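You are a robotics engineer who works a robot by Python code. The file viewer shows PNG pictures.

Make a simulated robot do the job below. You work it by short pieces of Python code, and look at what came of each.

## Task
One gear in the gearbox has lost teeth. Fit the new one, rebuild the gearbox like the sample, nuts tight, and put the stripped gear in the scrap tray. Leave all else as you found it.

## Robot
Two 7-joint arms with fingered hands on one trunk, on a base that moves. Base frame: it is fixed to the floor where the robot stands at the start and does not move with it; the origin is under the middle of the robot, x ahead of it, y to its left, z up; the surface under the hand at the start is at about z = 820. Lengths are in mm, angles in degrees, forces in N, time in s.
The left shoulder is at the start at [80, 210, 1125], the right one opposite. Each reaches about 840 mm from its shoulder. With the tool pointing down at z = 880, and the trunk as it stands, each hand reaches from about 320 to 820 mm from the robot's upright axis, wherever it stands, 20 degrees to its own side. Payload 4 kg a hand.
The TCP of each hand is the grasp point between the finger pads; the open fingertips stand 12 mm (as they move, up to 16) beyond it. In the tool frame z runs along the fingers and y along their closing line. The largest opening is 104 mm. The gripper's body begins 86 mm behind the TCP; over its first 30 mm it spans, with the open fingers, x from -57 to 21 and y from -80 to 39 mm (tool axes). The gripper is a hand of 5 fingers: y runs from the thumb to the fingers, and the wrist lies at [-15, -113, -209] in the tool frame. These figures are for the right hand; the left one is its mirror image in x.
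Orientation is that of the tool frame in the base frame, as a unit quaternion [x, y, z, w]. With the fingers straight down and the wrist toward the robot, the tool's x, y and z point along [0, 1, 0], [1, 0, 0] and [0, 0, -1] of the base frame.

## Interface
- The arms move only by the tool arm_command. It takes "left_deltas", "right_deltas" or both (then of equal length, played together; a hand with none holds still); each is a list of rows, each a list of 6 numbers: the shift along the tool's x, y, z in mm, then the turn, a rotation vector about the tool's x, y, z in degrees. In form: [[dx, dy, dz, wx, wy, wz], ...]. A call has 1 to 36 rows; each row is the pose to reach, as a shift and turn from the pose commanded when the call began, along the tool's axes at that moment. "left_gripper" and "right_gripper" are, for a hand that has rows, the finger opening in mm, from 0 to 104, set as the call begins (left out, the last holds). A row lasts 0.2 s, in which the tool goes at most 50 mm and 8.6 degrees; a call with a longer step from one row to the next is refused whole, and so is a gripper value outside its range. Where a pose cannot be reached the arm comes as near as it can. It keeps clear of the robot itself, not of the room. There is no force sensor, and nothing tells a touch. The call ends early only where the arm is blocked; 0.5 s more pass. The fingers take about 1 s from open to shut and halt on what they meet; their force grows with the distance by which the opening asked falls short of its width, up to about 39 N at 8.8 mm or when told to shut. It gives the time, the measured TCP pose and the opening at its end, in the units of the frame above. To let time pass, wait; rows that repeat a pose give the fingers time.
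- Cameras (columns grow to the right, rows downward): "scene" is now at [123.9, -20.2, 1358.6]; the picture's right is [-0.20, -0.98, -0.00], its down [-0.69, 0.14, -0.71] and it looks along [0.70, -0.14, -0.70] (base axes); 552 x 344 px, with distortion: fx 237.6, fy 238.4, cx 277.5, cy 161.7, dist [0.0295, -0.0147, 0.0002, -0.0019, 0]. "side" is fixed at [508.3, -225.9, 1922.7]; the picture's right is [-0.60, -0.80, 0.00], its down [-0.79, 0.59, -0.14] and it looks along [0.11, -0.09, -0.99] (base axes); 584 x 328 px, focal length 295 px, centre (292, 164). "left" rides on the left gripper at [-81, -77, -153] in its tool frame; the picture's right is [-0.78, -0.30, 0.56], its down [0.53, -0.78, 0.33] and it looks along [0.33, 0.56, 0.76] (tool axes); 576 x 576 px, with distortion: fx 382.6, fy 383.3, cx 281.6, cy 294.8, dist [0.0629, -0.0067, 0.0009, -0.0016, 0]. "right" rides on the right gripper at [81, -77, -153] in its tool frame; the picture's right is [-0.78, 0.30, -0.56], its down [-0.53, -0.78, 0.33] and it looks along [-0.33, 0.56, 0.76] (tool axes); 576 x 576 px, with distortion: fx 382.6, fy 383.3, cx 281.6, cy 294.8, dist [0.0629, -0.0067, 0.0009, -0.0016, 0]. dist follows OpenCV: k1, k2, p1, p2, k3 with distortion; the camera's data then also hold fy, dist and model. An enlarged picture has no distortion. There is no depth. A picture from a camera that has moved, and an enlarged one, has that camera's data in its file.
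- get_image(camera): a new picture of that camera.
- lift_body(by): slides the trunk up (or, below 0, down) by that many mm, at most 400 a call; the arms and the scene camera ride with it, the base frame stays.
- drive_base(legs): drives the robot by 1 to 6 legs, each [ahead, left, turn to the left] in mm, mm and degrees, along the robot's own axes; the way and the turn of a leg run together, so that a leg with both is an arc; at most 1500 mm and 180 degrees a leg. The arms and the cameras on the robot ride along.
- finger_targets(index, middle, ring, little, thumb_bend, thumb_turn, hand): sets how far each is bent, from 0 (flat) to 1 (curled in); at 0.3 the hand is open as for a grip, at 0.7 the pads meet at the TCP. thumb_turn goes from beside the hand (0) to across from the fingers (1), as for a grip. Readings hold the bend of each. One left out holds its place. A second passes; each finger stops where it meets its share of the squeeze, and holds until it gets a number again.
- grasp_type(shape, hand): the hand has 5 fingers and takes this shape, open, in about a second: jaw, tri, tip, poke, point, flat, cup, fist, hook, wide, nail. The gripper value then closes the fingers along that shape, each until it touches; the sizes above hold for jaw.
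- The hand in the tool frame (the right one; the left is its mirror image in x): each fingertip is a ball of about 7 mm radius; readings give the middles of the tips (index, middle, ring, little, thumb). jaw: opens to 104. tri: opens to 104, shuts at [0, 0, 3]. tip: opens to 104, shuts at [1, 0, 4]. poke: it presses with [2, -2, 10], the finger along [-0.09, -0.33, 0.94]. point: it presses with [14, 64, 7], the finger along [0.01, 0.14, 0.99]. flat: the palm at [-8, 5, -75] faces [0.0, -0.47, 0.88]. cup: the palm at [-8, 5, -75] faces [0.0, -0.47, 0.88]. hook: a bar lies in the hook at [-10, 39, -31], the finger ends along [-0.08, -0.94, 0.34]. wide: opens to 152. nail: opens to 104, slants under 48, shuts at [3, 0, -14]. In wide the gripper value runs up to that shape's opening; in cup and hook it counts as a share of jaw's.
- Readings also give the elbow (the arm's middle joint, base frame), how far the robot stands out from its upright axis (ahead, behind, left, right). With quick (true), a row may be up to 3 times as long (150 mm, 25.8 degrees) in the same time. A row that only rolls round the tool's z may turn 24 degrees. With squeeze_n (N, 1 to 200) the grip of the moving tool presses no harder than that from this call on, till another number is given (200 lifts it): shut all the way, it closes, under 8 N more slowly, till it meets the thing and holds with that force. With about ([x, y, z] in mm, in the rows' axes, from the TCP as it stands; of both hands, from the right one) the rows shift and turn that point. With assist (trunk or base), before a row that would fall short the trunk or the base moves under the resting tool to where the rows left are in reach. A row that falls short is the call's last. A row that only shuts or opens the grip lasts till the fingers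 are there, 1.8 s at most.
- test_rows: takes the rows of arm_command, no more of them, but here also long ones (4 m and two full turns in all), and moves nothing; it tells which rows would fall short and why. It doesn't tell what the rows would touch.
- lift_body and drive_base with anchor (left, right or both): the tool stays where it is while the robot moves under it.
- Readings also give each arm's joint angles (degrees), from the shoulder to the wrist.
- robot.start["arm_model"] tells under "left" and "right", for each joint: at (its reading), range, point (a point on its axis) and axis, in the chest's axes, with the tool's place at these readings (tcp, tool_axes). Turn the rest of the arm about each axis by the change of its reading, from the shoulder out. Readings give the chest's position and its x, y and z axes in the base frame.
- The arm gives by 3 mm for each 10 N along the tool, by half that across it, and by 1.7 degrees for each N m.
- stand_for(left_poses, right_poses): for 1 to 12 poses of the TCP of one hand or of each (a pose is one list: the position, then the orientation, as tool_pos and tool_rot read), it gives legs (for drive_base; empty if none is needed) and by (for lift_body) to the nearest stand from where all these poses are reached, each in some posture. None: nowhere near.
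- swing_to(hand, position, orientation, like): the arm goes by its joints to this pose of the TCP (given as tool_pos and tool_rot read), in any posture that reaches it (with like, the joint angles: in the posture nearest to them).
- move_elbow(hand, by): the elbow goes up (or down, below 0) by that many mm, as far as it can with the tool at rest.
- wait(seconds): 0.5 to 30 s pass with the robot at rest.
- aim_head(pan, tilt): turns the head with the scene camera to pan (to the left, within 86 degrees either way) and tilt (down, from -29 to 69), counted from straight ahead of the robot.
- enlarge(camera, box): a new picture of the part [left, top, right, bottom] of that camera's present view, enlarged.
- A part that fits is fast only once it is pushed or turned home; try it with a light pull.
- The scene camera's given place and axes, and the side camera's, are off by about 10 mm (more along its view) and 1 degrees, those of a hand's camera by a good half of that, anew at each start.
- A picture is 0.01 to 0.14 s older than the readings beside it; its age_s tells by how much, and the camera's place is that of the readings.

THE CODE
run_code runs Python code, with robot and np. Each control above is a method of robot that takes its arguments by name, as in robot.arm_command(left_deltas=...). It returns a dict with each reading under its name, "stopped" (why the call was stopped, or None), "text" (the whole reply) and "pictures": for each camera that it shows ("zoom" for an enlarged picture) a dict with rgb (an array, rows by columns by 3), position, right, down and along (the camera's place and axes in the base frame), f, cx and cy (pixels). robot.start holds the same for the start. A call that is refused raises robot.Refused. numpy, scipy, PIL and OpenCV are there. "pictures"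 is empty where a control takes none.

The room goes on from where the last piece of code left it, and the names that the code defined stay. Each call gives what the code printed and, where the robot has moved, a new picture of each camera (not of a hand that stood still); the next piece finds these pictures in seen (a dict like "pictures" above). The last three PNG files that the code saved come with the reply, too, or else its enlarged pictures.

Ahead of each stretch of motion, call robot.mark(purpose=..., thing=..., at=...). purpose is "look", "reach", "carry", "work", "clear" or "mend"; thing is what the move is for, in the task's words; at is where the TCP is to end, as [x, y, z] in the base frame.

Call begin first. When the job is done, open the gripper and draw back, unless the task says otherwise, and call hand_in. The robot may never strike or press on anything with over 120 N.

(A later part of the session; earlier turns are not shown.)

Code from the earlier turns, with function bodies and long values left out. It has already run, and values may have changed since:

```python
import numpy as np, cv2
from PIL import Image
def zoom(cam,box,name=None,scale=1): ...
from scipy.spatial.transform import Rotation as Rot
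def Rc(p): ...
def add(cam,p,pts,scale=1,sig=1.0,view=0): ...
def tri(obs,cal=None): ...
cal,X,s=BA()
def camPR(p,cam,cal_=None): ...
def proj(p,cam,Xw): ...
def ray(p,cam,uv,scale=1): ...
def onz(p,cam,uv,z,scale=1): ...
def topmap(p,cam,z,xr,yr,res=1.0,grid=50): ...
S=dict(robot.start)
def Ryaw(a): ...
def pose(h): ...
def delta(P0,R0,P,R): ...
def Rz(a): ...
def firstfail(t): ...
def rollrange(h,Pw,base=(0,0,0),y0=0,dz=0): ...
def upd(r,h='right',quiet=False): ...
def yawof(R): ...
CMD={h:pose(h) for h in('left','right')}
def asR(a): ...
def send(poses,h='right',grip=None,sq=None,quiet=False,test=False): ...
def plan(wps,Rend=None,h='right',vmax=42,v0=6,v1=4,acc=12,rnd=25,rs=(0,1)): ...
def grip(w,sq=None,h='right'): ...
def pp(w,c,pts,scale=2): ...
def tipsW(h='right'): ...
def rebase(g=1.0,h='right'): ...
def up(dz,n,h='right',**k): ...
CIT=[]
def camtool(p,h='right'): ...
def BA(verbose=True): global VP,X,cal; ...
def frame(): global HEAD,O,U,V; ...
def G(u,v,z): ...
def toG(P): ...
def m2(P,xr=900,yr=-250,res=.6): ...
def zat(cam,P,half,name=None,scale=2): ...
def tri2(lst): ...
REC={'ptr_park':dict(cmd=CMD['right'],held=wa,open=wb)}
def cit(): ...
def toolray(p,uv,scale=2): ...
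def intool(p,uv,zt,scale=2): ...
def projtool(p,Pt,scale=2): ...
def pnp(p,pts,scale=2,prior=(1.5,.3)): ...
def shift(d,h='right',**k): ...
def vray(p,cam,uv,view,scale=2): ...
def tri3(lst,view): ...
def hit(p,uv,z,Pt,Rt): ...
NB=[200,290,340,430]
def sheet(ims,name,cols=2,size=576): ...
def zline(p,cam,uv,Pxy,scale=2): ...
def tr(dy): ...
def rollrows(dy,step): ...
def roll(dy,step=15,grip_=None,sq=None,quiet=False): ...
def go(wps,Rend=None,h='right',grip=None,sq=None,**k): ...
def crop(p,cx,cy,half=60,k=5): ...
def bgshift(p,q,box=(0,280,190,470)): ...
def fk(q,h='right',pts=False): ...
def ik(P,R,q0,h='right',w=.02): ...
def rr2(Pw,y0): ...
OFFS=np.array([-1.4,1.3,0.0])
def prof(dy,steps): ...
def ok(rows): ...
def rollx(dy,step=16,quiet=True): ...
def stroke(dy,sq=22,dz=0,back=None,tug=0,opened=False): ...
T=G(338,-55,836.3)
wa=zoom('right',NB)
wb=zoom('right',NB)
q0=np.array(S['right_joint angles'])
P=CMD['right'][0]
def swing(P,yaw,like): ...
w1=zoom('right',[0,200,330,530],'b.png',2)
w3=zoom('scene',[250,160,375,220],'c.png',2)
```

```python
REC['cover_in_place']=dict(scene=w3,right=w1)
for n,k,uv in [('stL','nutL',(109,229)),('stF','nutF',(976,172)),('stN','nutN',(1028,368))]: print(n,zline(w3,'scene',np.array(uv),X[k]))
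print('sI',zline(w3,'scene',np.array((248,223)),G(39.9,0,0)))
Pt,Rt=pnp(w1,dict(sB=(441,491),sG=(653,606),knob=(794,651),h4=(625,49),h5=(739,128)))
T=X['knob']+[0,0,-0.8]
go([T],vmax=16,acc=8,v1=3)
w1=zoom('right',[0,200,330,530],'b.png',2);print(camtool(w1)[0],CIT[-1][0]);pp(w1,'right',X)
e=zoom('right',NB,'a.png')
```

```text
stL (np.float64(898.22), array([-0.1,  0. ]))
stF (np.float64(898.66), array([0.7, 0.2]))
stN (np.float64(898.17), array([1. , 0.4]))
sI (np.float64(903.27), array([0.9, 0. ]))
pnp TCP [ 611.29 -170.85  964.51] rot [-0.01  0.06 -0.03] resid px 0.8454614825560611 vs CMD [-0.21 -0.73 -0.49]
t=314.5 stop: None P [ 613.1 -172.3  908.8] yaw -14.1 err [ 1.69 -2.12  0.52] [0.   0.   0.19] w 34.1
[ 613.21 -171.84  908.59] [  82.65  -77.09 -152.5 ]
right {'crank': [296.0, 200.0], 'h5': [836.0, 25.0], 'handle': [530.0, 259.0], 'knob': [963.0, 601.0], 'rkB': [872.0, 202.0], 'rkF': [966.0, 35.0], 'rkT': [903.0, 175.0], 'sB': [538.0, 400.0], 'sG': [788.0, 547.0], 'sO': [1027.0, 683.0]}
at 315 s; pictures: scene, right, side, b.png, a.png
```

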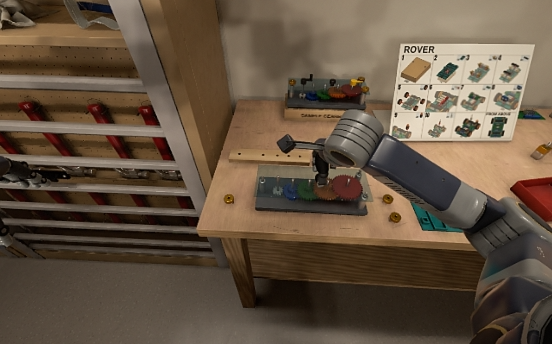

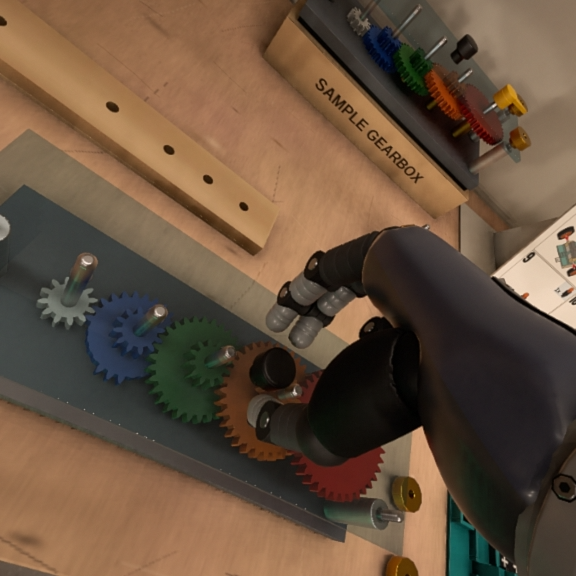

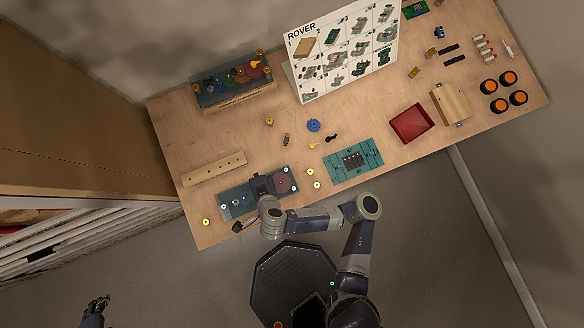

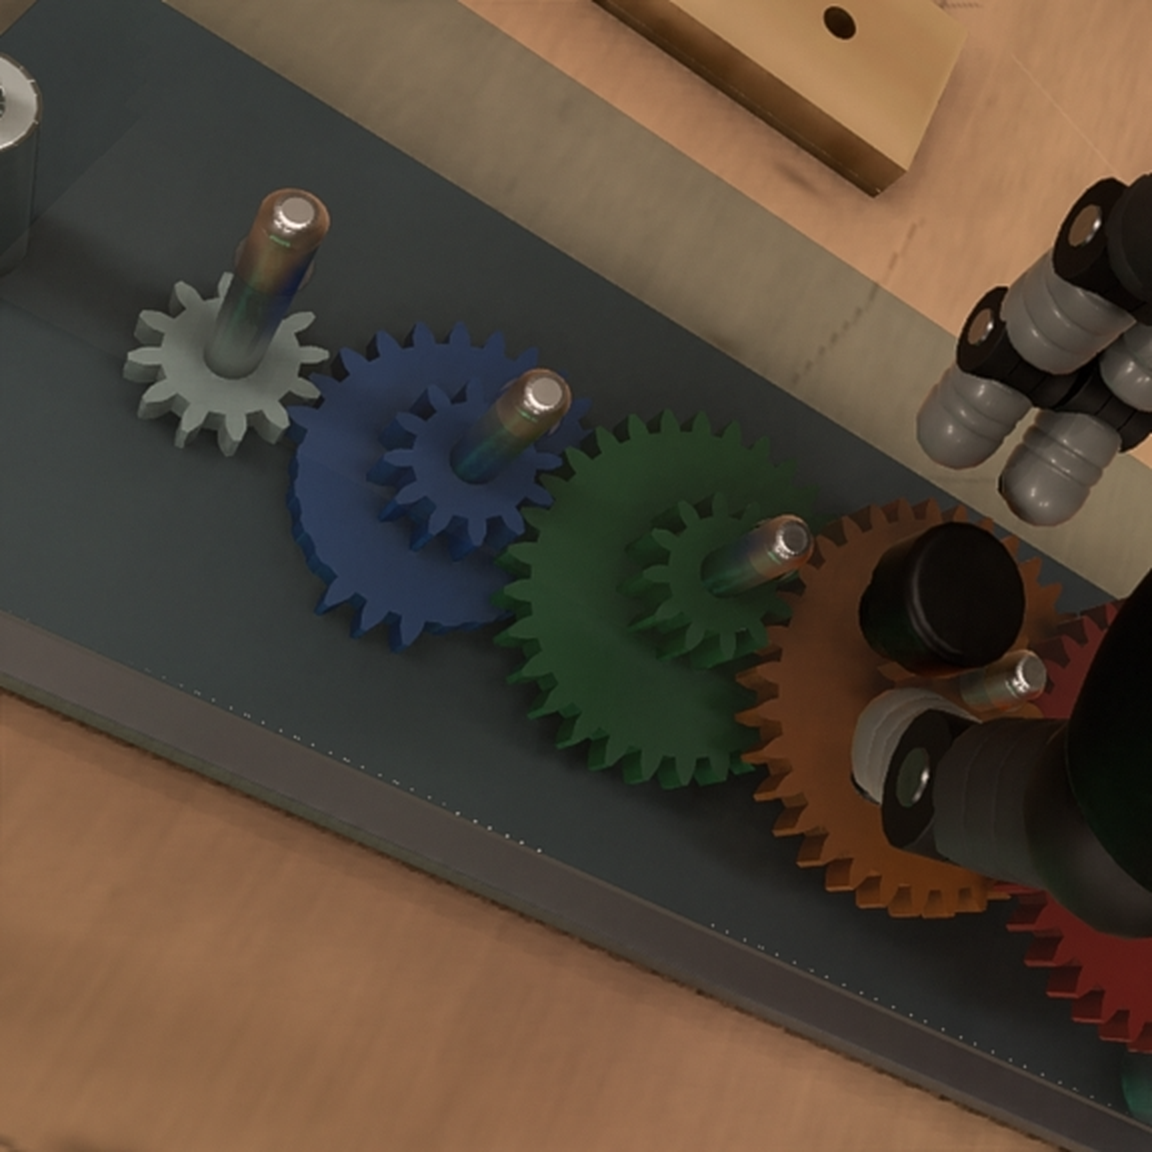

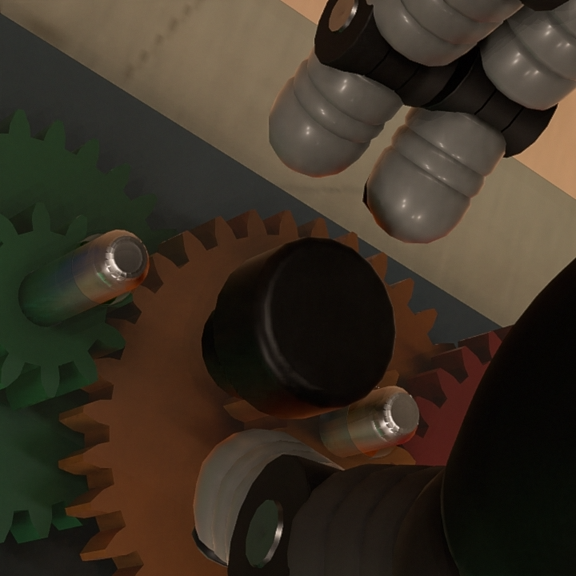

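```python
Pt,Rt=pnp(w1,dict(sB=(544,392),sG=(793,540),sO=(1032,675),h5=(840,22)))
kt=Rt.T@(X['knob']-Pt);print('knob in tool',kt,intool(e,(329,317),kt[2],1),'nut ideal',intool(e,(333,306),1,1))
d=Rt@np.r_[kt[:2]-[0.2,1.0],0];print(d)
```

```text
pnp TCP [ 612.05 -171.47  908.15] rot [ 0.09 -0.03 -0.  ] resid px 1.2362991222423716 vs CMD [ 0.64 -1.28 -0.14]
knob in tool [ 1.09 -0.93 -0.93] [ 1.02 -0.53 -0.93] nut ideal [-0.06  2.06  1.  ]
[-1.65  1.34  0.  ]
at 315 s; pictures: none, as the robot has not moved
```

```python
shift(d)
robot.mark(purpose='carry',thing='gearbox cover',at=list(G(107,235,848)))
def snap():
    return dict(cmd=CMD['right'],meas=pose('right'),tips=S['right_fingertips'],
      nb=zoom('right',NB),tl=zoom('right',[0,100,140,240]),ml=zoom('right',[0,200,330,530]),br=zoom('right',[330,430,470,570]),
      sc=zoom('scene',[250,150,385,220]))
grip(0,35)
REC['cover_grip']=snap()
P,R=CMD['right'];send([(P+[0,0,z],R) for z in (1.5,3.5,6)])
s1=snap()
sheet([REC['cover_grip']['tl'],s1['tl'],REC['cover_grip']['br'],s1['br']],'a.png')
Image.fromarray(s1['sc']['rgb']).resize((1104,694),Image.LANCZOS).save('b.png')
```

```text
t=315.0 stop: None P [ 611.2 -169.8  909.9] yaw -14.1 err [ 1.45 -0.95  1.62] [ 0.07 -0.09  0.19] w 34.1
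t=316.3 stop: None P [ 611.4 -169.8  909.4] yaw -14.1 err [ 1.65 -0.95  1.12] [0.   0.   0.19] w 14.5
 tips [9.5, 11.4, 2.6] [-9.6, 13.6, 2.1] [0.5, -15.2, 2.0]
t=317.5 stop: None P [ 611.4 -170.9  913.4] yaw -14.0 err [ 1.65 -2.05 -0.88] [ 0.07 -0.09  0.28] w 10.8
at 318 s; pictures: scene, right, side, a.png, b.png
```

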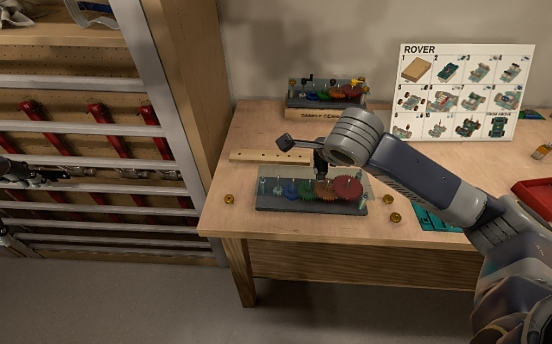

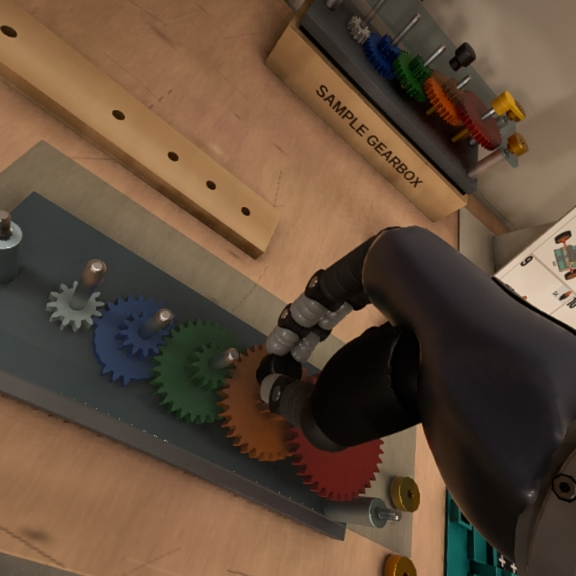

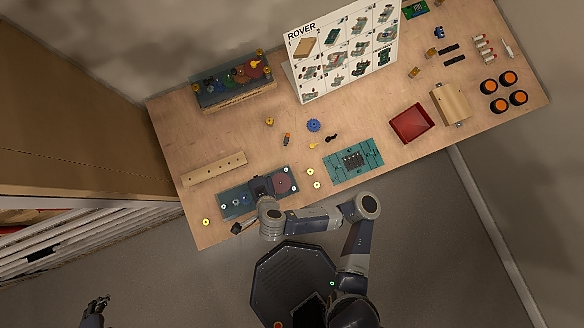

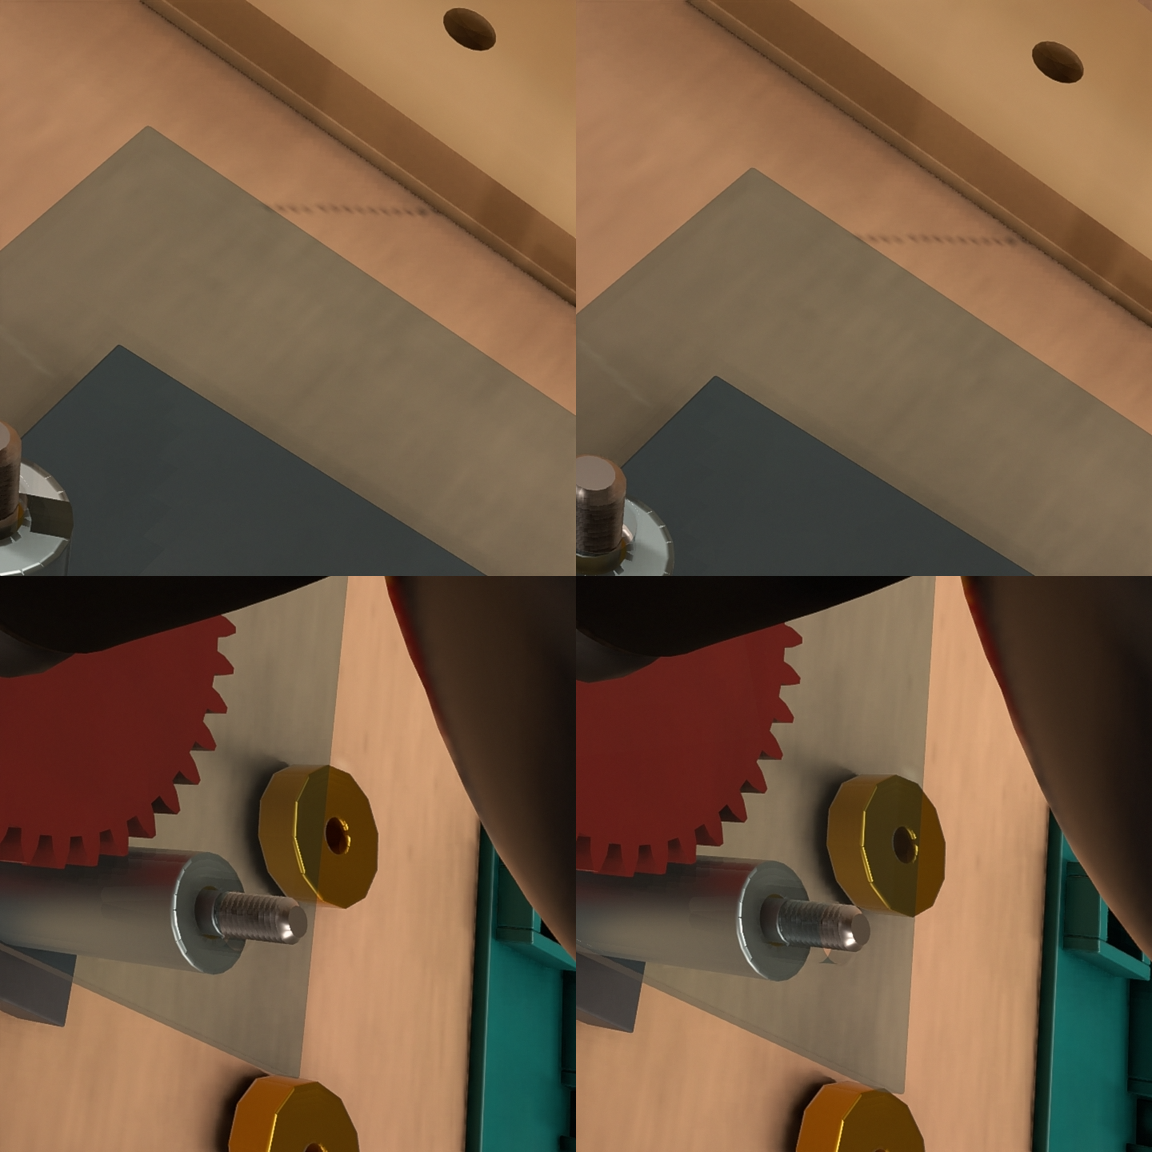

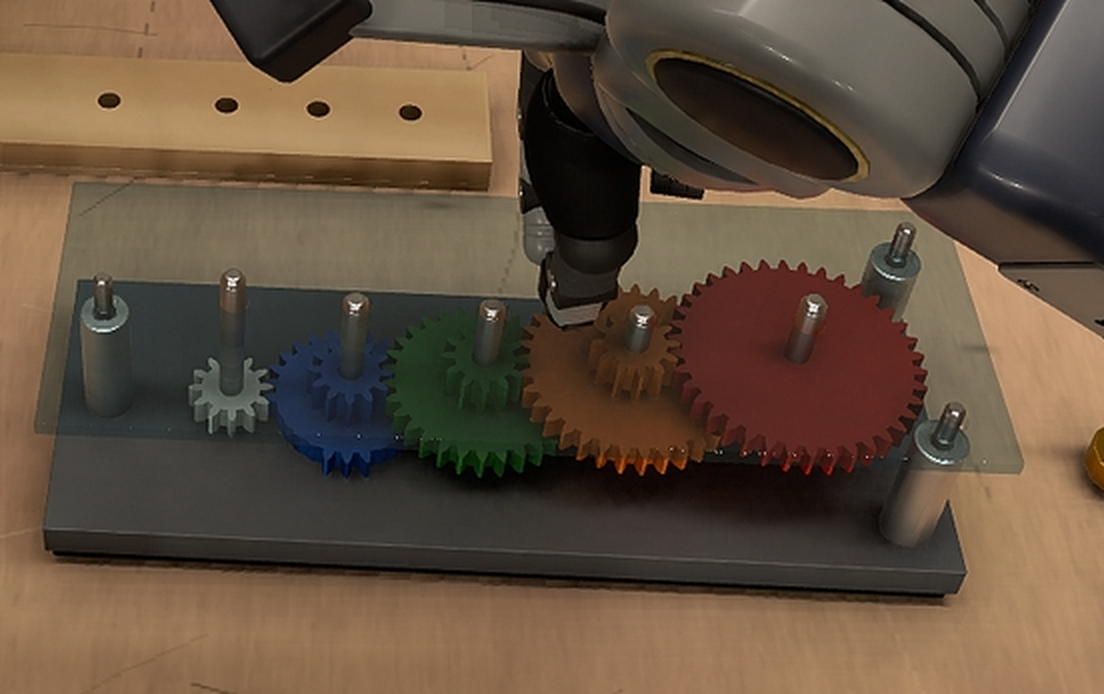

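```python
def big(p,box,k=4):
    x0,y0,x1,y1=box;return cv2.resize(p['rgb'][y0:y1,x0:x1],None,fx=k,fy=k,interpolation=cv2.INTER_CUBIC)
A=REC['cover_grip']['sc'];B=s1['sc']
sheet([big(A,(10,80,80,230)),big(B,(10,80,80,230)),big(A,(455,95,525,245)),big(B,(455,95,525,245))],'a.png',cols=4,size=280)
print(A['position'],B['position'],A['cx'],B['cx'],A['cy'],B['cy'],S['right_fingertips'])
sheet([REC['cover_grip']['nb'],s1['nb']],'b.png')
```

```text
[ 239.9   12.1 1349.2] [ 240.9   13.1 1349.1] 112.5 112.5 78.2 78.2 [[8.4, 10.5, 3.0], [-9.3, 14.8, 4.0], [-25.0, -4.5, -65.0], [-36.4, -6.0, -70.6], [0.4, -12.2, 2.1]]
at 318 s; pictures: a.png, b.png
```

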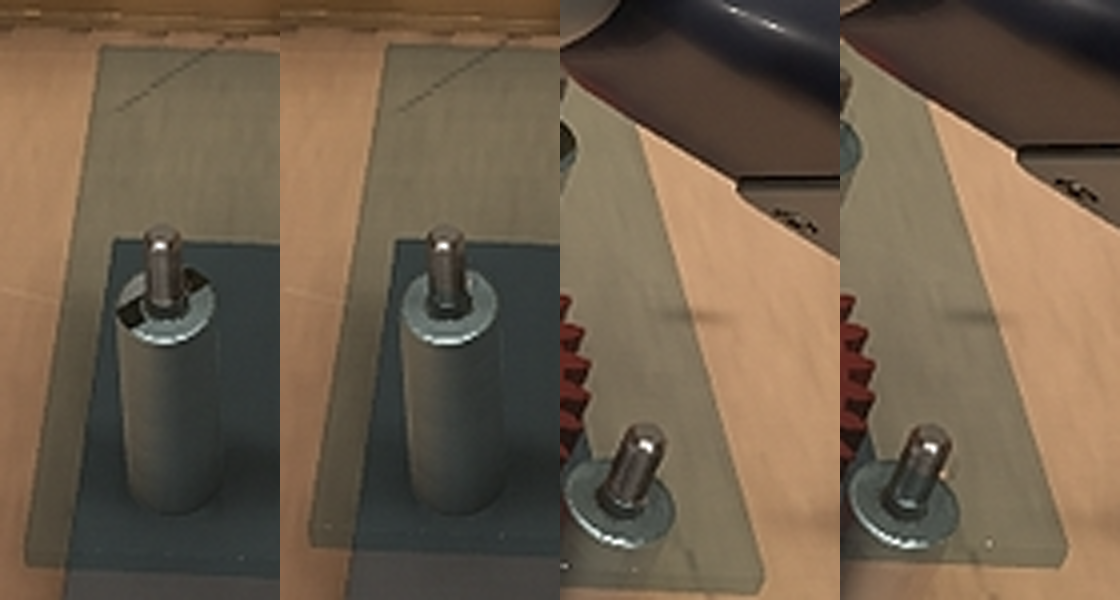

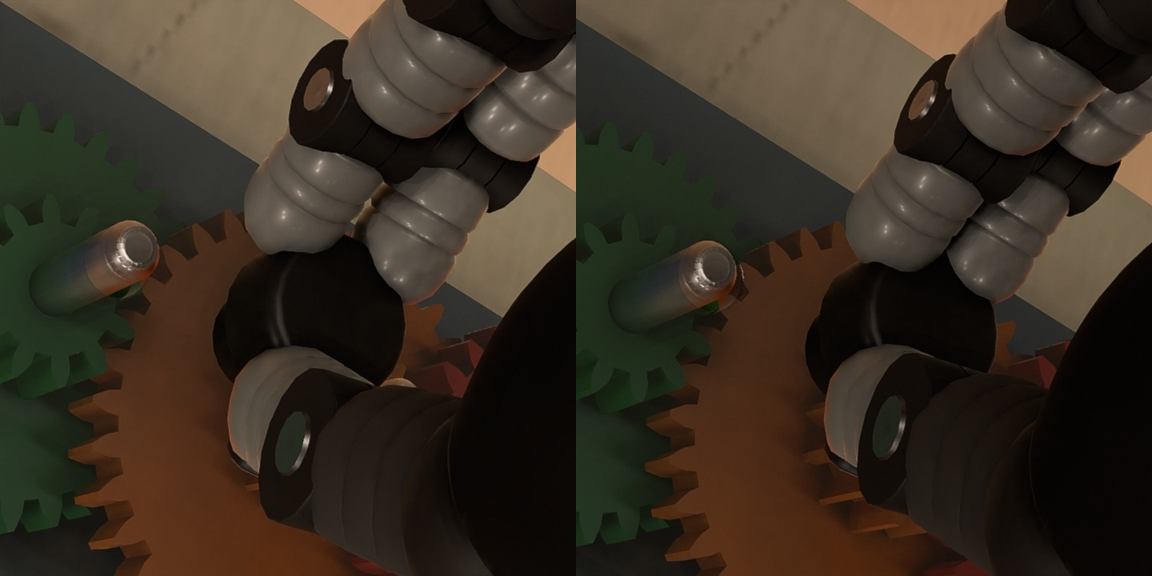

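```python
robot.mark(purpose='mend',thing='gearbox cover',at=list(X['knob']+[0,0,-3]))
up(-6.3,3)
grip(32)
e0=zoom('right',NB)
shift([0,0,-2.8])
e=zoom('right',NB);w1=zoom('right',[0,200,330,530],'b.png',2);pp(w1,'right',X)
sheet([e0,e],'a.png')
```

```text
t=318.7 stop: None P [ 612.3 -166.4  910.3] yaw -13.6 err [2.55 2.45 2.32] [ 0.19 -0.43  0.6 ] w 8.6
t=320.2 stop: None P [ 612.5 -170.4  907.7] yaw -14.1 err [ 2.75 -1.55 -0.28] [-0.23  0.11  0.19] w 33.1
 tips [9.8, 22.7, 3.9] [-8.5, 24.3, 4.2] [0.3, -23.9, 2.7]
t=320.7 stop: None P [ 611.1 -170.9  904.8] yaw -14.1 err [ 1.35 -2.05 -0.38] [-0.23  0.11  0.19] w 32.9
right {'crank': [327.0, 179.0], 'h5': [855.0, 15.0], 'handle': [564.0, 238.0], 'knob': [993.0, 587.0], 'rkB': [891.0, 192.0], 'rkF': [985.0, 25.0], 'rkT': [923.0, 165.0], 'sB': [567.0, 384.0], 'sG': [817.0, 533.0], 'sO': [1055.0, 671.0]}
at 321 s; pictures: scene, right, side, b.png, a.png
```

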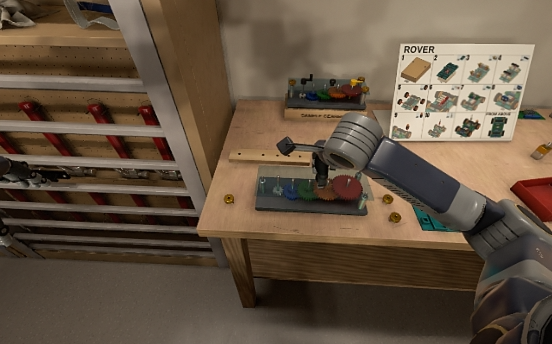

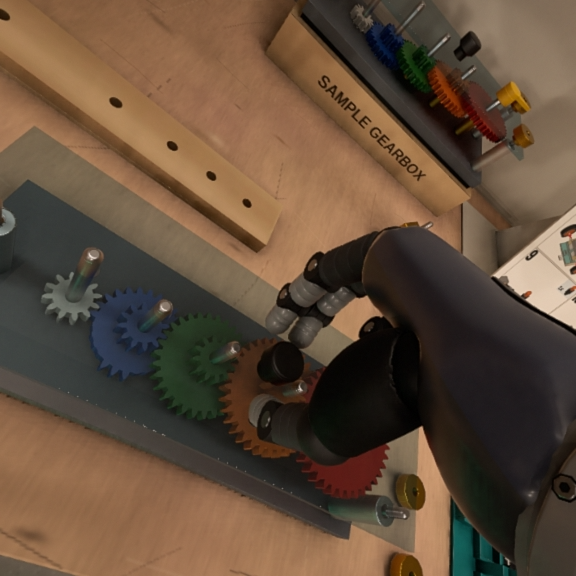

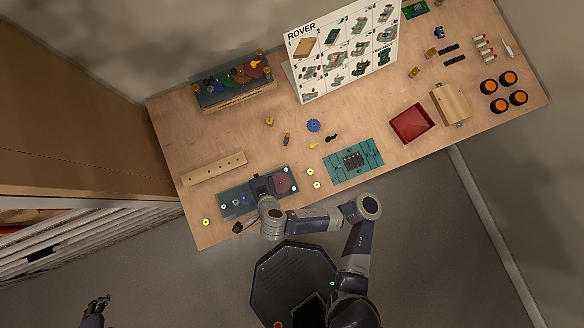

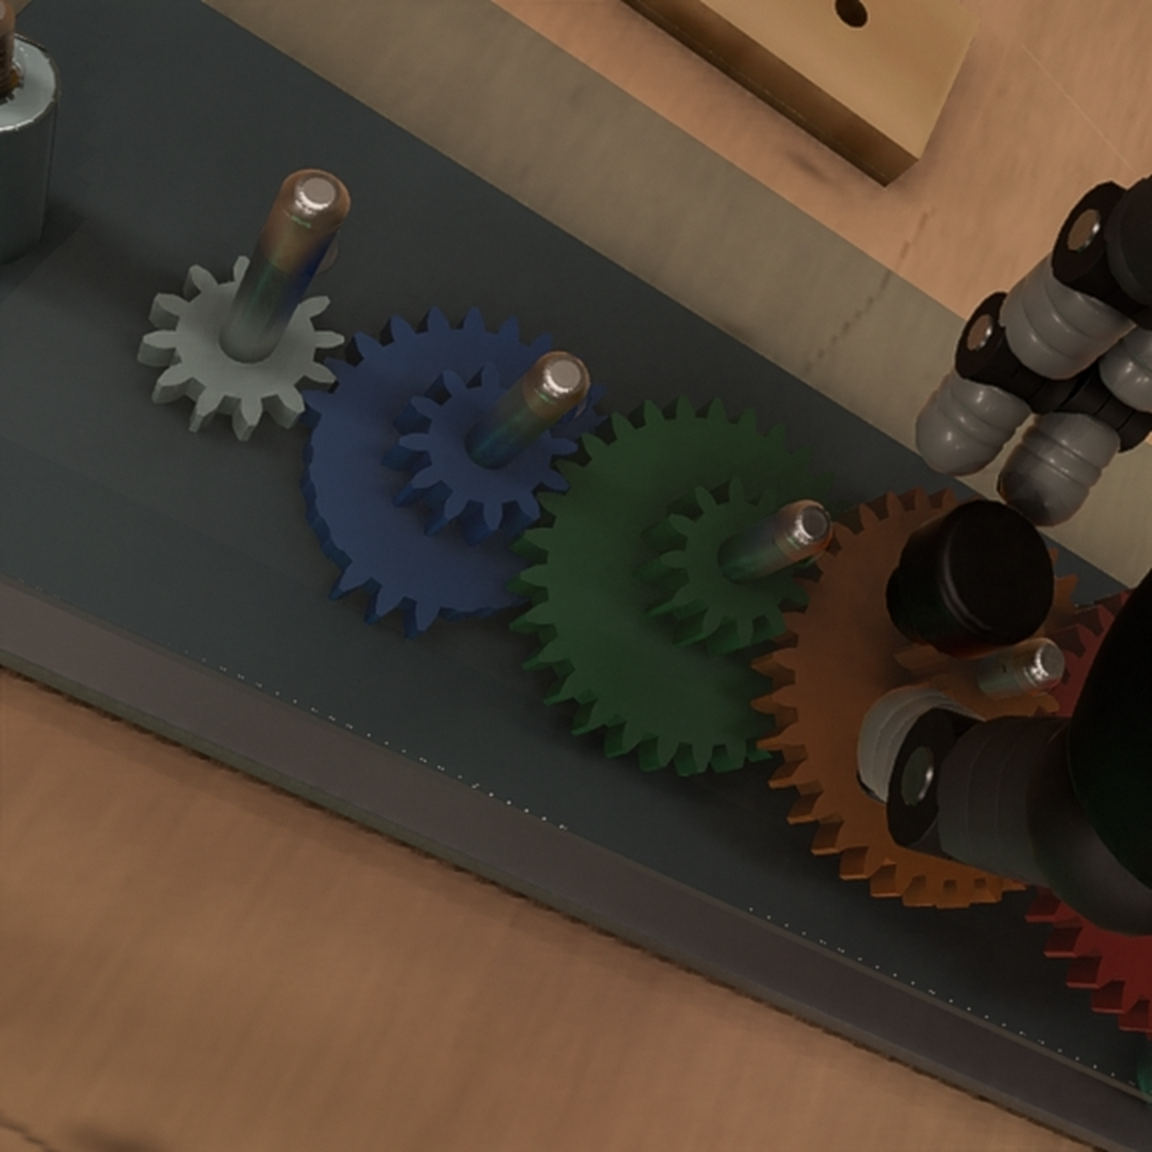

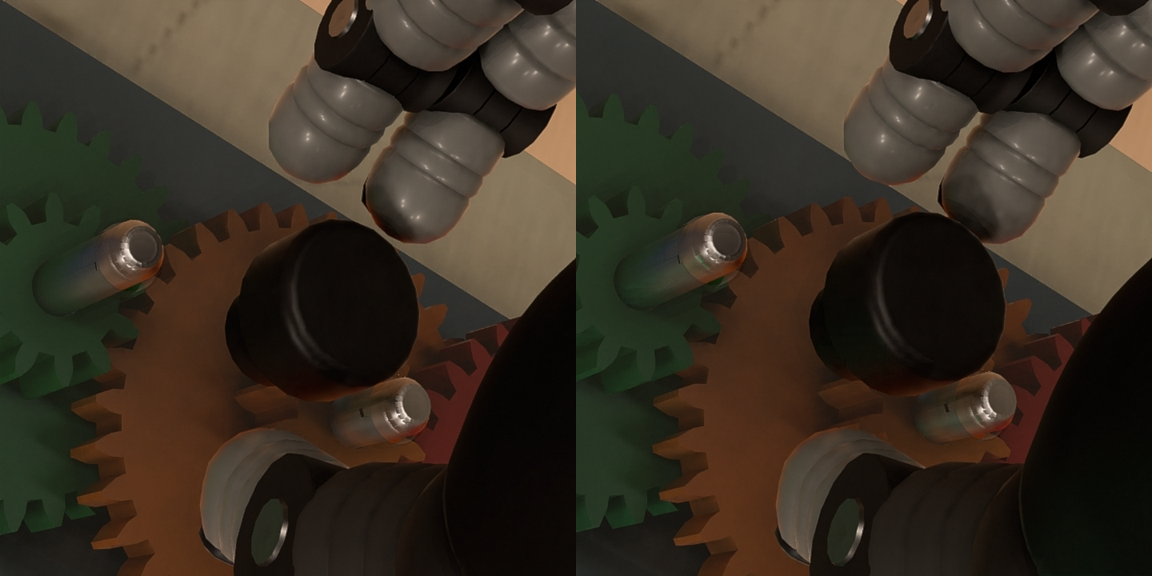

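```python
Pt,Rt=pnp(w1,dict(sB=(565,373),sG=(813,523),sO=(1048,663),h5=(851,9)))
zt=Pt[2]-909.1;kt=intool(e,(361,293),zt,1);print(kt)
d=Rt@np.r_[kt[:2]-[0.3,1.2],0];print(d)
shift(d)
robot.mark(purpose='carry',thing='gearbox cover',at=list(G(107,235,845)))
grip(0,18)
REC['cover_grip']=snap()
P,R=CMD['right'];send([(P+[0,0,z],R) for z in (1.5,3.5,6)]);print(S['right_fingertips'])
s1=snap()
A=REC['cover_grip']['sc'];B=s1['sc']
sheet([big(A,(10,80,80,230)),big(B,(10,80,80,230)),big(A,(455,95,525,245)),big(B,(455,95,525,245))],'a.png',cols=4,size=280)
sheet([REC['cover_grip']['nb'],s1['nb']],'b.png')
```

```text
pnp TCP [ 610.11 -170.27  904.99] rot [-0.06 -0.05  0.05] resid px 0.7731911901111062 vs CMD [ 0.36 -1.42 -0.2 ]
[-0.55  3.   -4.11]
[ 1.54 -1.26  0.  ]
t=321.2 stop: None P [ 613.8 -171.4  905.2] yaw -14.1 err [ 2.51 -1.29  0.01] [-0.23  0.11  0.19] w 32.9
t=322.5 stop: None P [ 613.8 -170.9  905.2] yaw -14.1 err [ 2.51 -0.79  0.01] [-0.23  0.11  0.19] w 14.7
 tips [9.2, 12.3, 3.8] [-9.5, 13.4, 4.0] [-0.2, -15.8, 2.6]
t=323.6 stop: None P [ 612.7 -170.8  909.7] yaw -14.1 err [ 1.41 -0.69 -1.49] [-0.23  0.11  0.19] w 13.8
[[9.2, 12.3, 3.8], [-8.6, 14.1, 3.9], [-25.0, -5.6, -65.4], [-37.4, -5.9, -70.2], [-0.2, -15.8, 2.6]]
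at 324 s; pictures: scene, right, side, a.png, b.png
```

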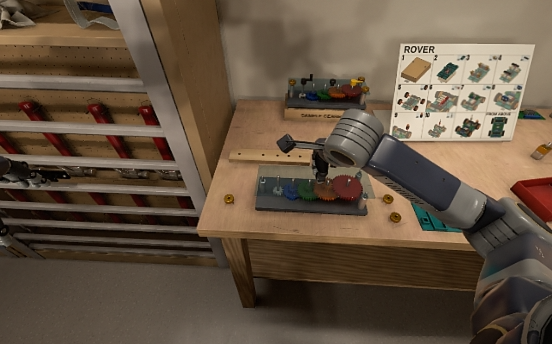

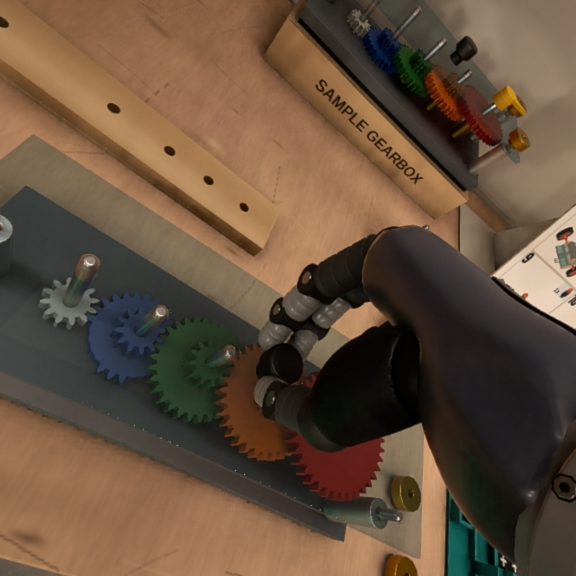

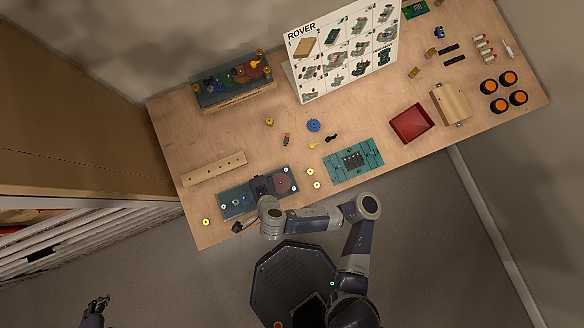

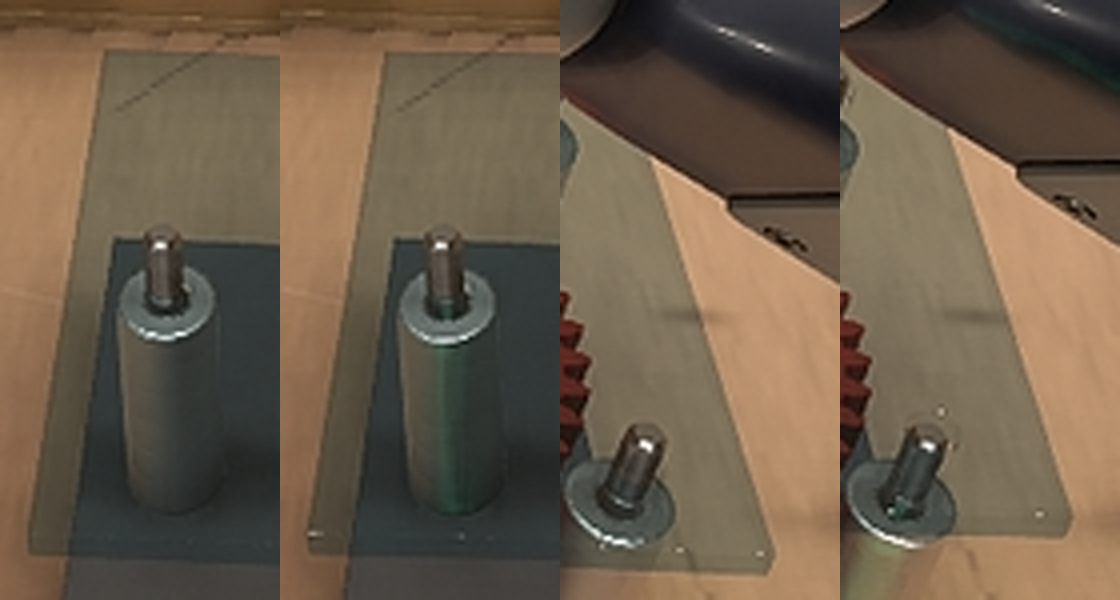

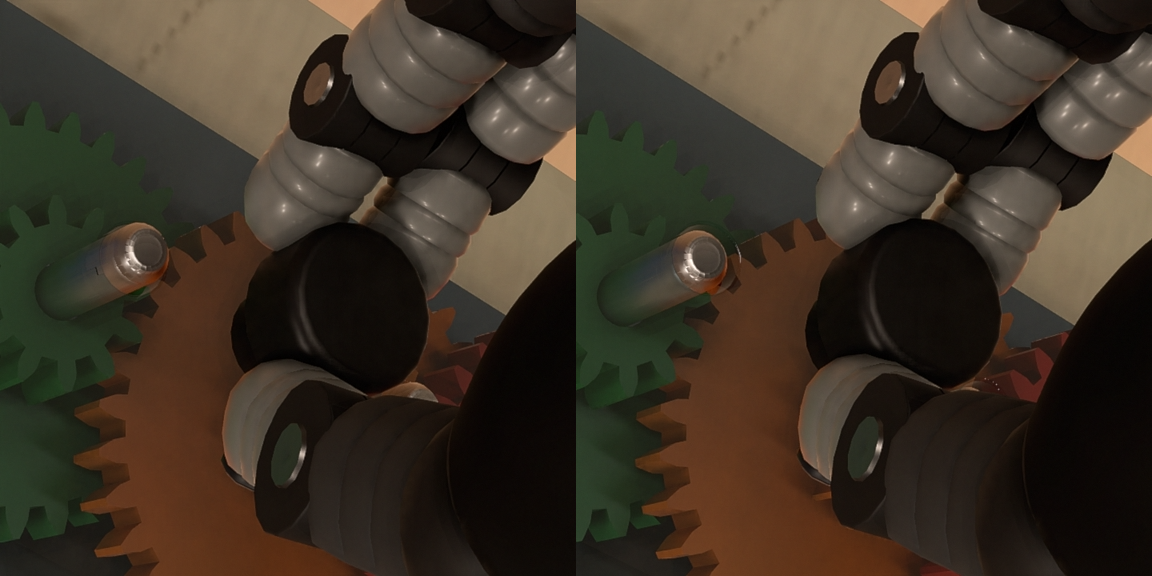

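```python
up(5,2);print(S['right_fingertips'])
s2=snap()
A=s1['sc'];B=s2['sc']
sheet([big(A,(10,80,80,230)),big(B,(10,80,80,230)),big(A,(455,95,525,245)),big(B,(455,95,525,245))],'a.png',cols=4,size=280)
sheet([REC['cover_grip']['tl'],s1['tl'],s2['tl'],REC['cover_grip']['br'],s1['br'],s2['br']],'b.png',cols=3,size=384)
```

```text
t=324.3 stop: None P [ 611.3 -169.   913.9] yaw -14.0 err [ 0.01  1.11 -2.29] [-0.14  0.18  0.28] w 13.4
[[8.0, 12.7, 3.4], [-8.6, 14.1, 3.9], [-23.9, -5.2, -65.9], [-37.3, -4.7, -70.6], [1.0, -15.1, 2.7]]
at 324 s; pictures: scene, right, side, a.png, b.png
```

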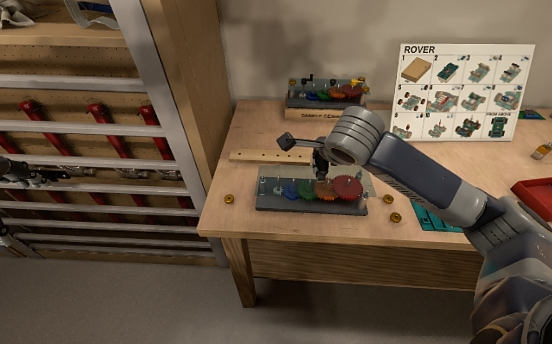

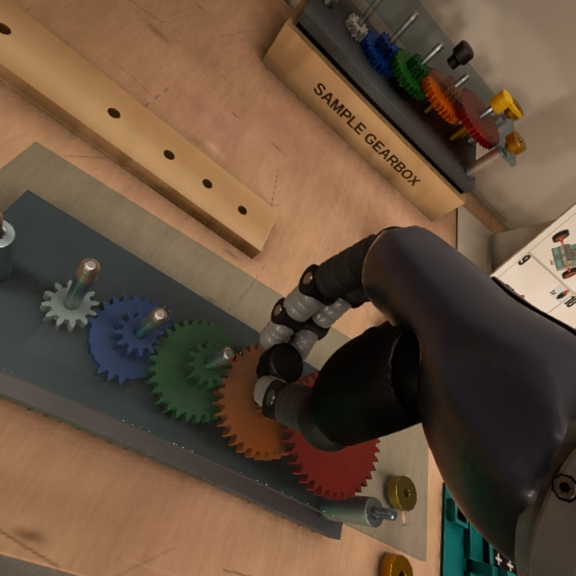

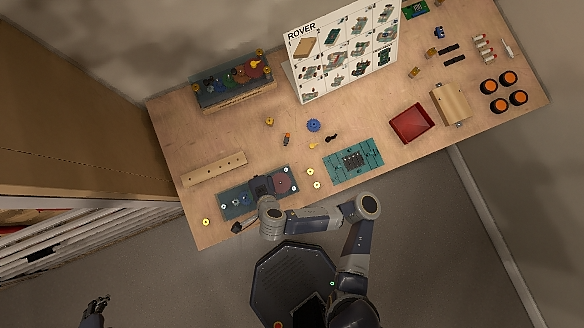

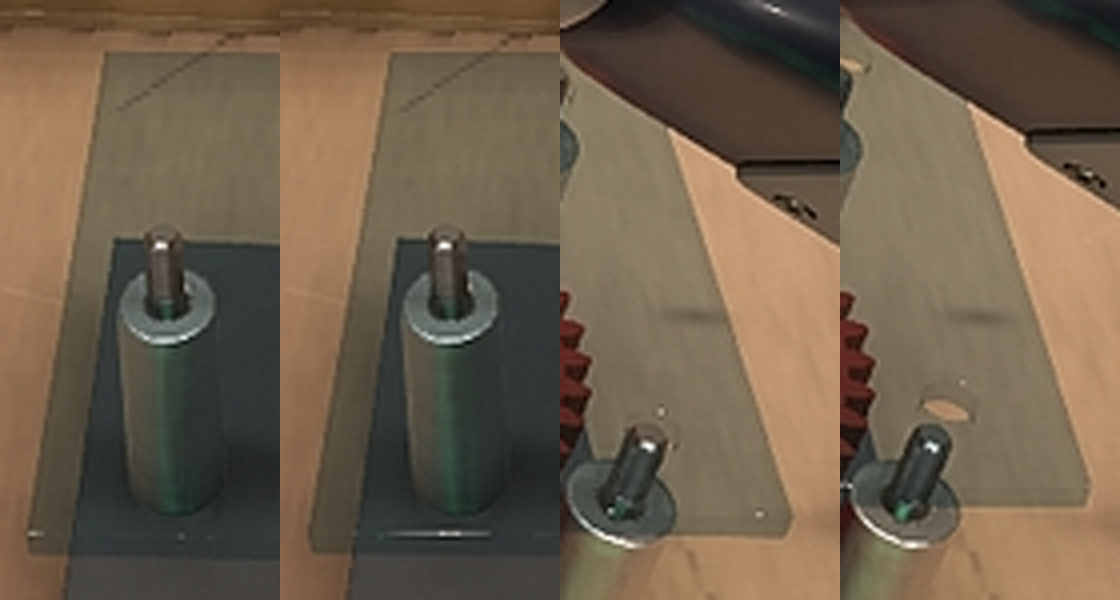

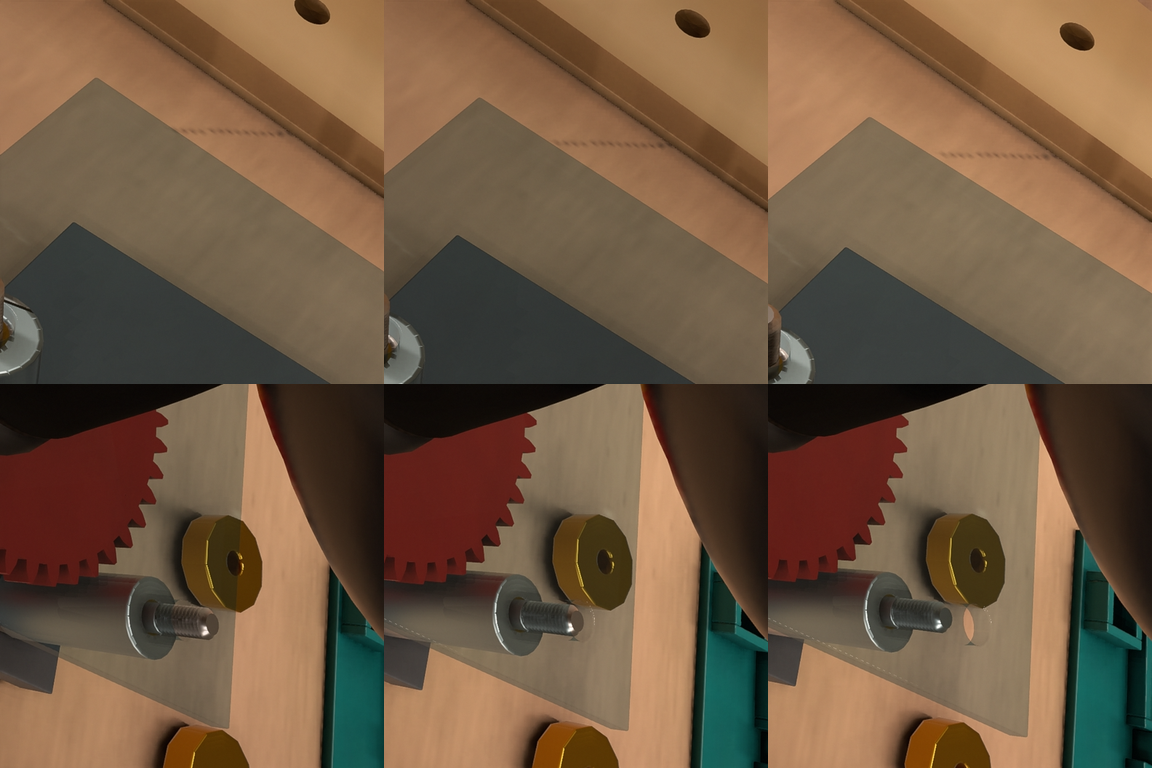

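```python
Image.fromarray(s2['ml']['rgb']).resize((1152,1152),Image.LANCZOS).save('a.png');pp(s2['ml'],'right',X)
z=zat('scene',G(20,0,888),18,'b.png')
```

```text
right {'crank': [316.0, 223.0], 'h5': [838.0, 41.0], 'handle': [542.0, 282.0], 'knob': [961.0, 611.0], 'rkB': [873.0, 215.0], 'rkF': [966.0, 50.0], 'rkT': [904.0, 189.0], 'sB': [548.0, 415.0], 'sG': [791.0, 559.0], 'sO': [1023.0, 691.0]}
at 324 s; pictures: a.png, b.png
```

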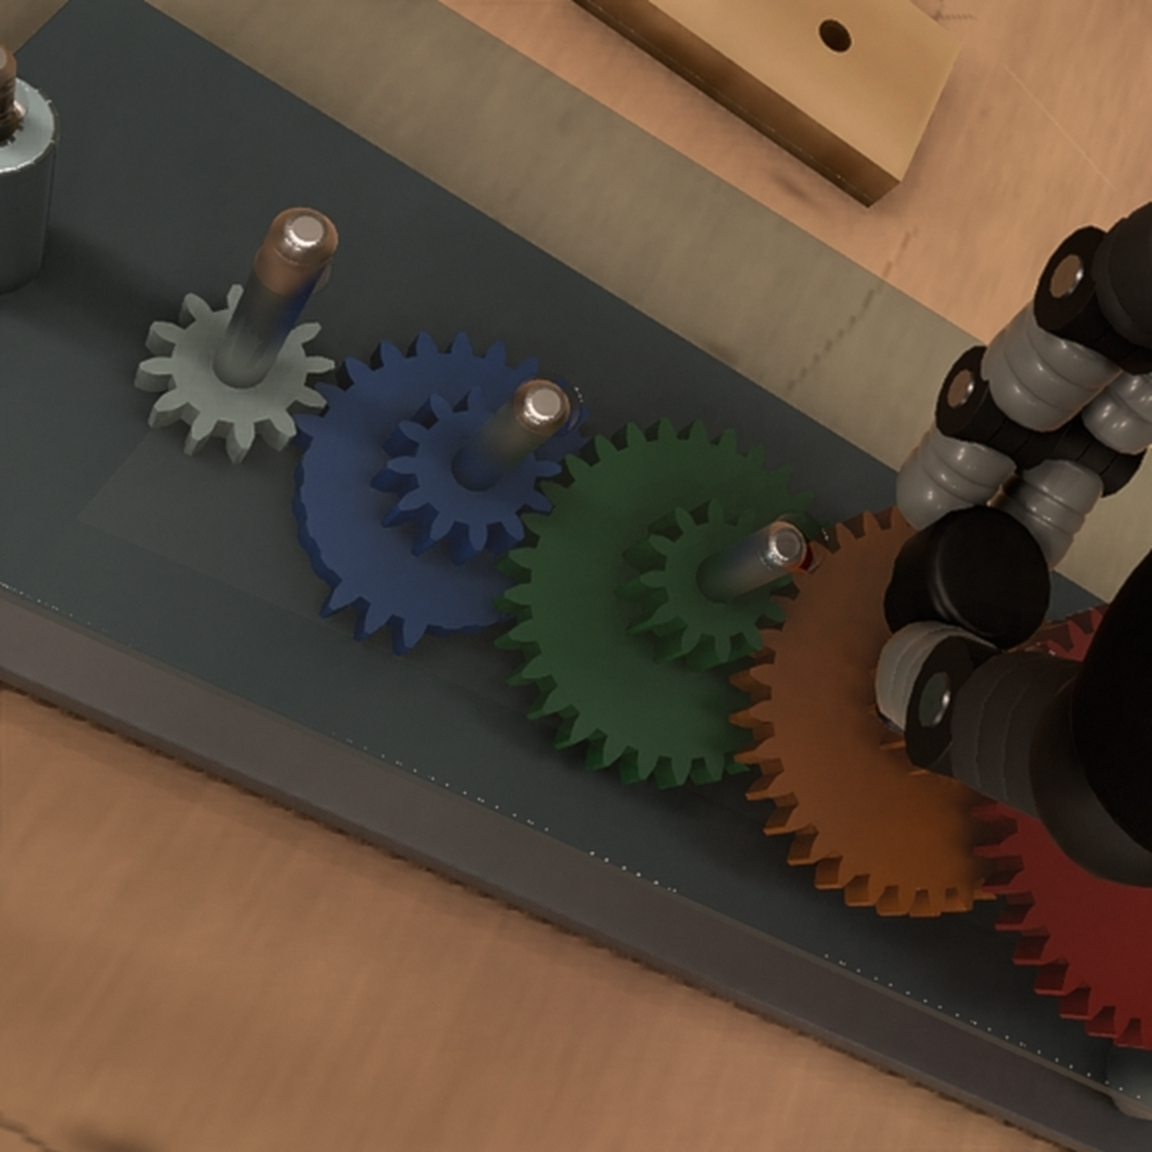

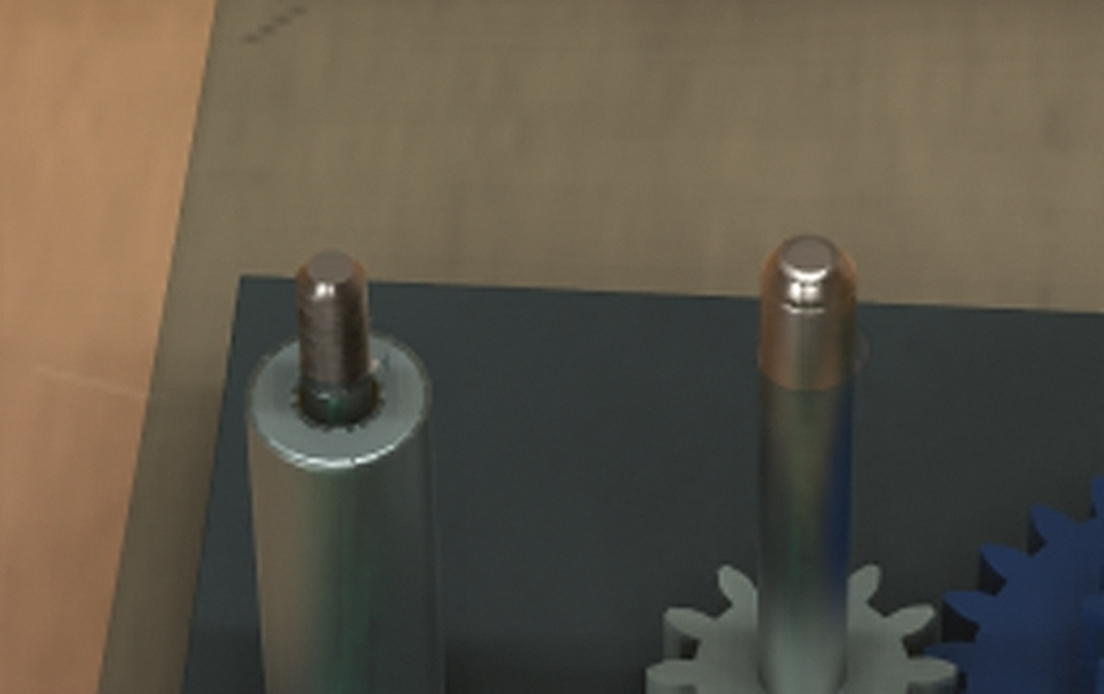

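```python
Pt,Rt=pnp(s2['ml'],dict(sB=(545,403),sG=(788,547),h5=(835,35),rkT=(901,182)))
dev=Pt-CMD['right'][0]-np.array([0.36,-1.42,-0.2]);print('deflection u,v,z',dev@U,dev@V,dev[2])
P,R=CMD['right'];side=-U*(max(0,-dev@U)+0.9)+V*(dev@V)*.7;print(side)
send([(P+side,R),(P+side+[0,0,2],R),(P+side+[0,0,4],R)])
s3=snap()
A=s2['sc'];B=s3['sc']
sheet([big(A,(10,80,80,230)),big(B,(10,80,80,230)),big(A,(455,95,525,245)),big(B,(455,95,525,245))],'a.png',cols=4,size=280)
z=zat('scene',G(20,0,888),18,'b.png')
```

```text
pnp TCP [ 611.4  -169.53  914.13] rot [-0.01 -0.11 -0.  ] resid px 0.7568954929943175 vs CMD [ 0.11  0.58 -2.06]
deflection u,v,z -1.874129731870924 -0.7368060825415534 -1.861462021256034
[ 0.18  2.82 -0.  ]
t=325.4 stop: None P [ 613.4 -168.9  919.9] yaw -14.1 err [ 1.93 -1.61 -0.29] [-0.23  0.11  0.19] w 12.4
at 325 s; pictures: scene, right, side, a.png, b.png
```

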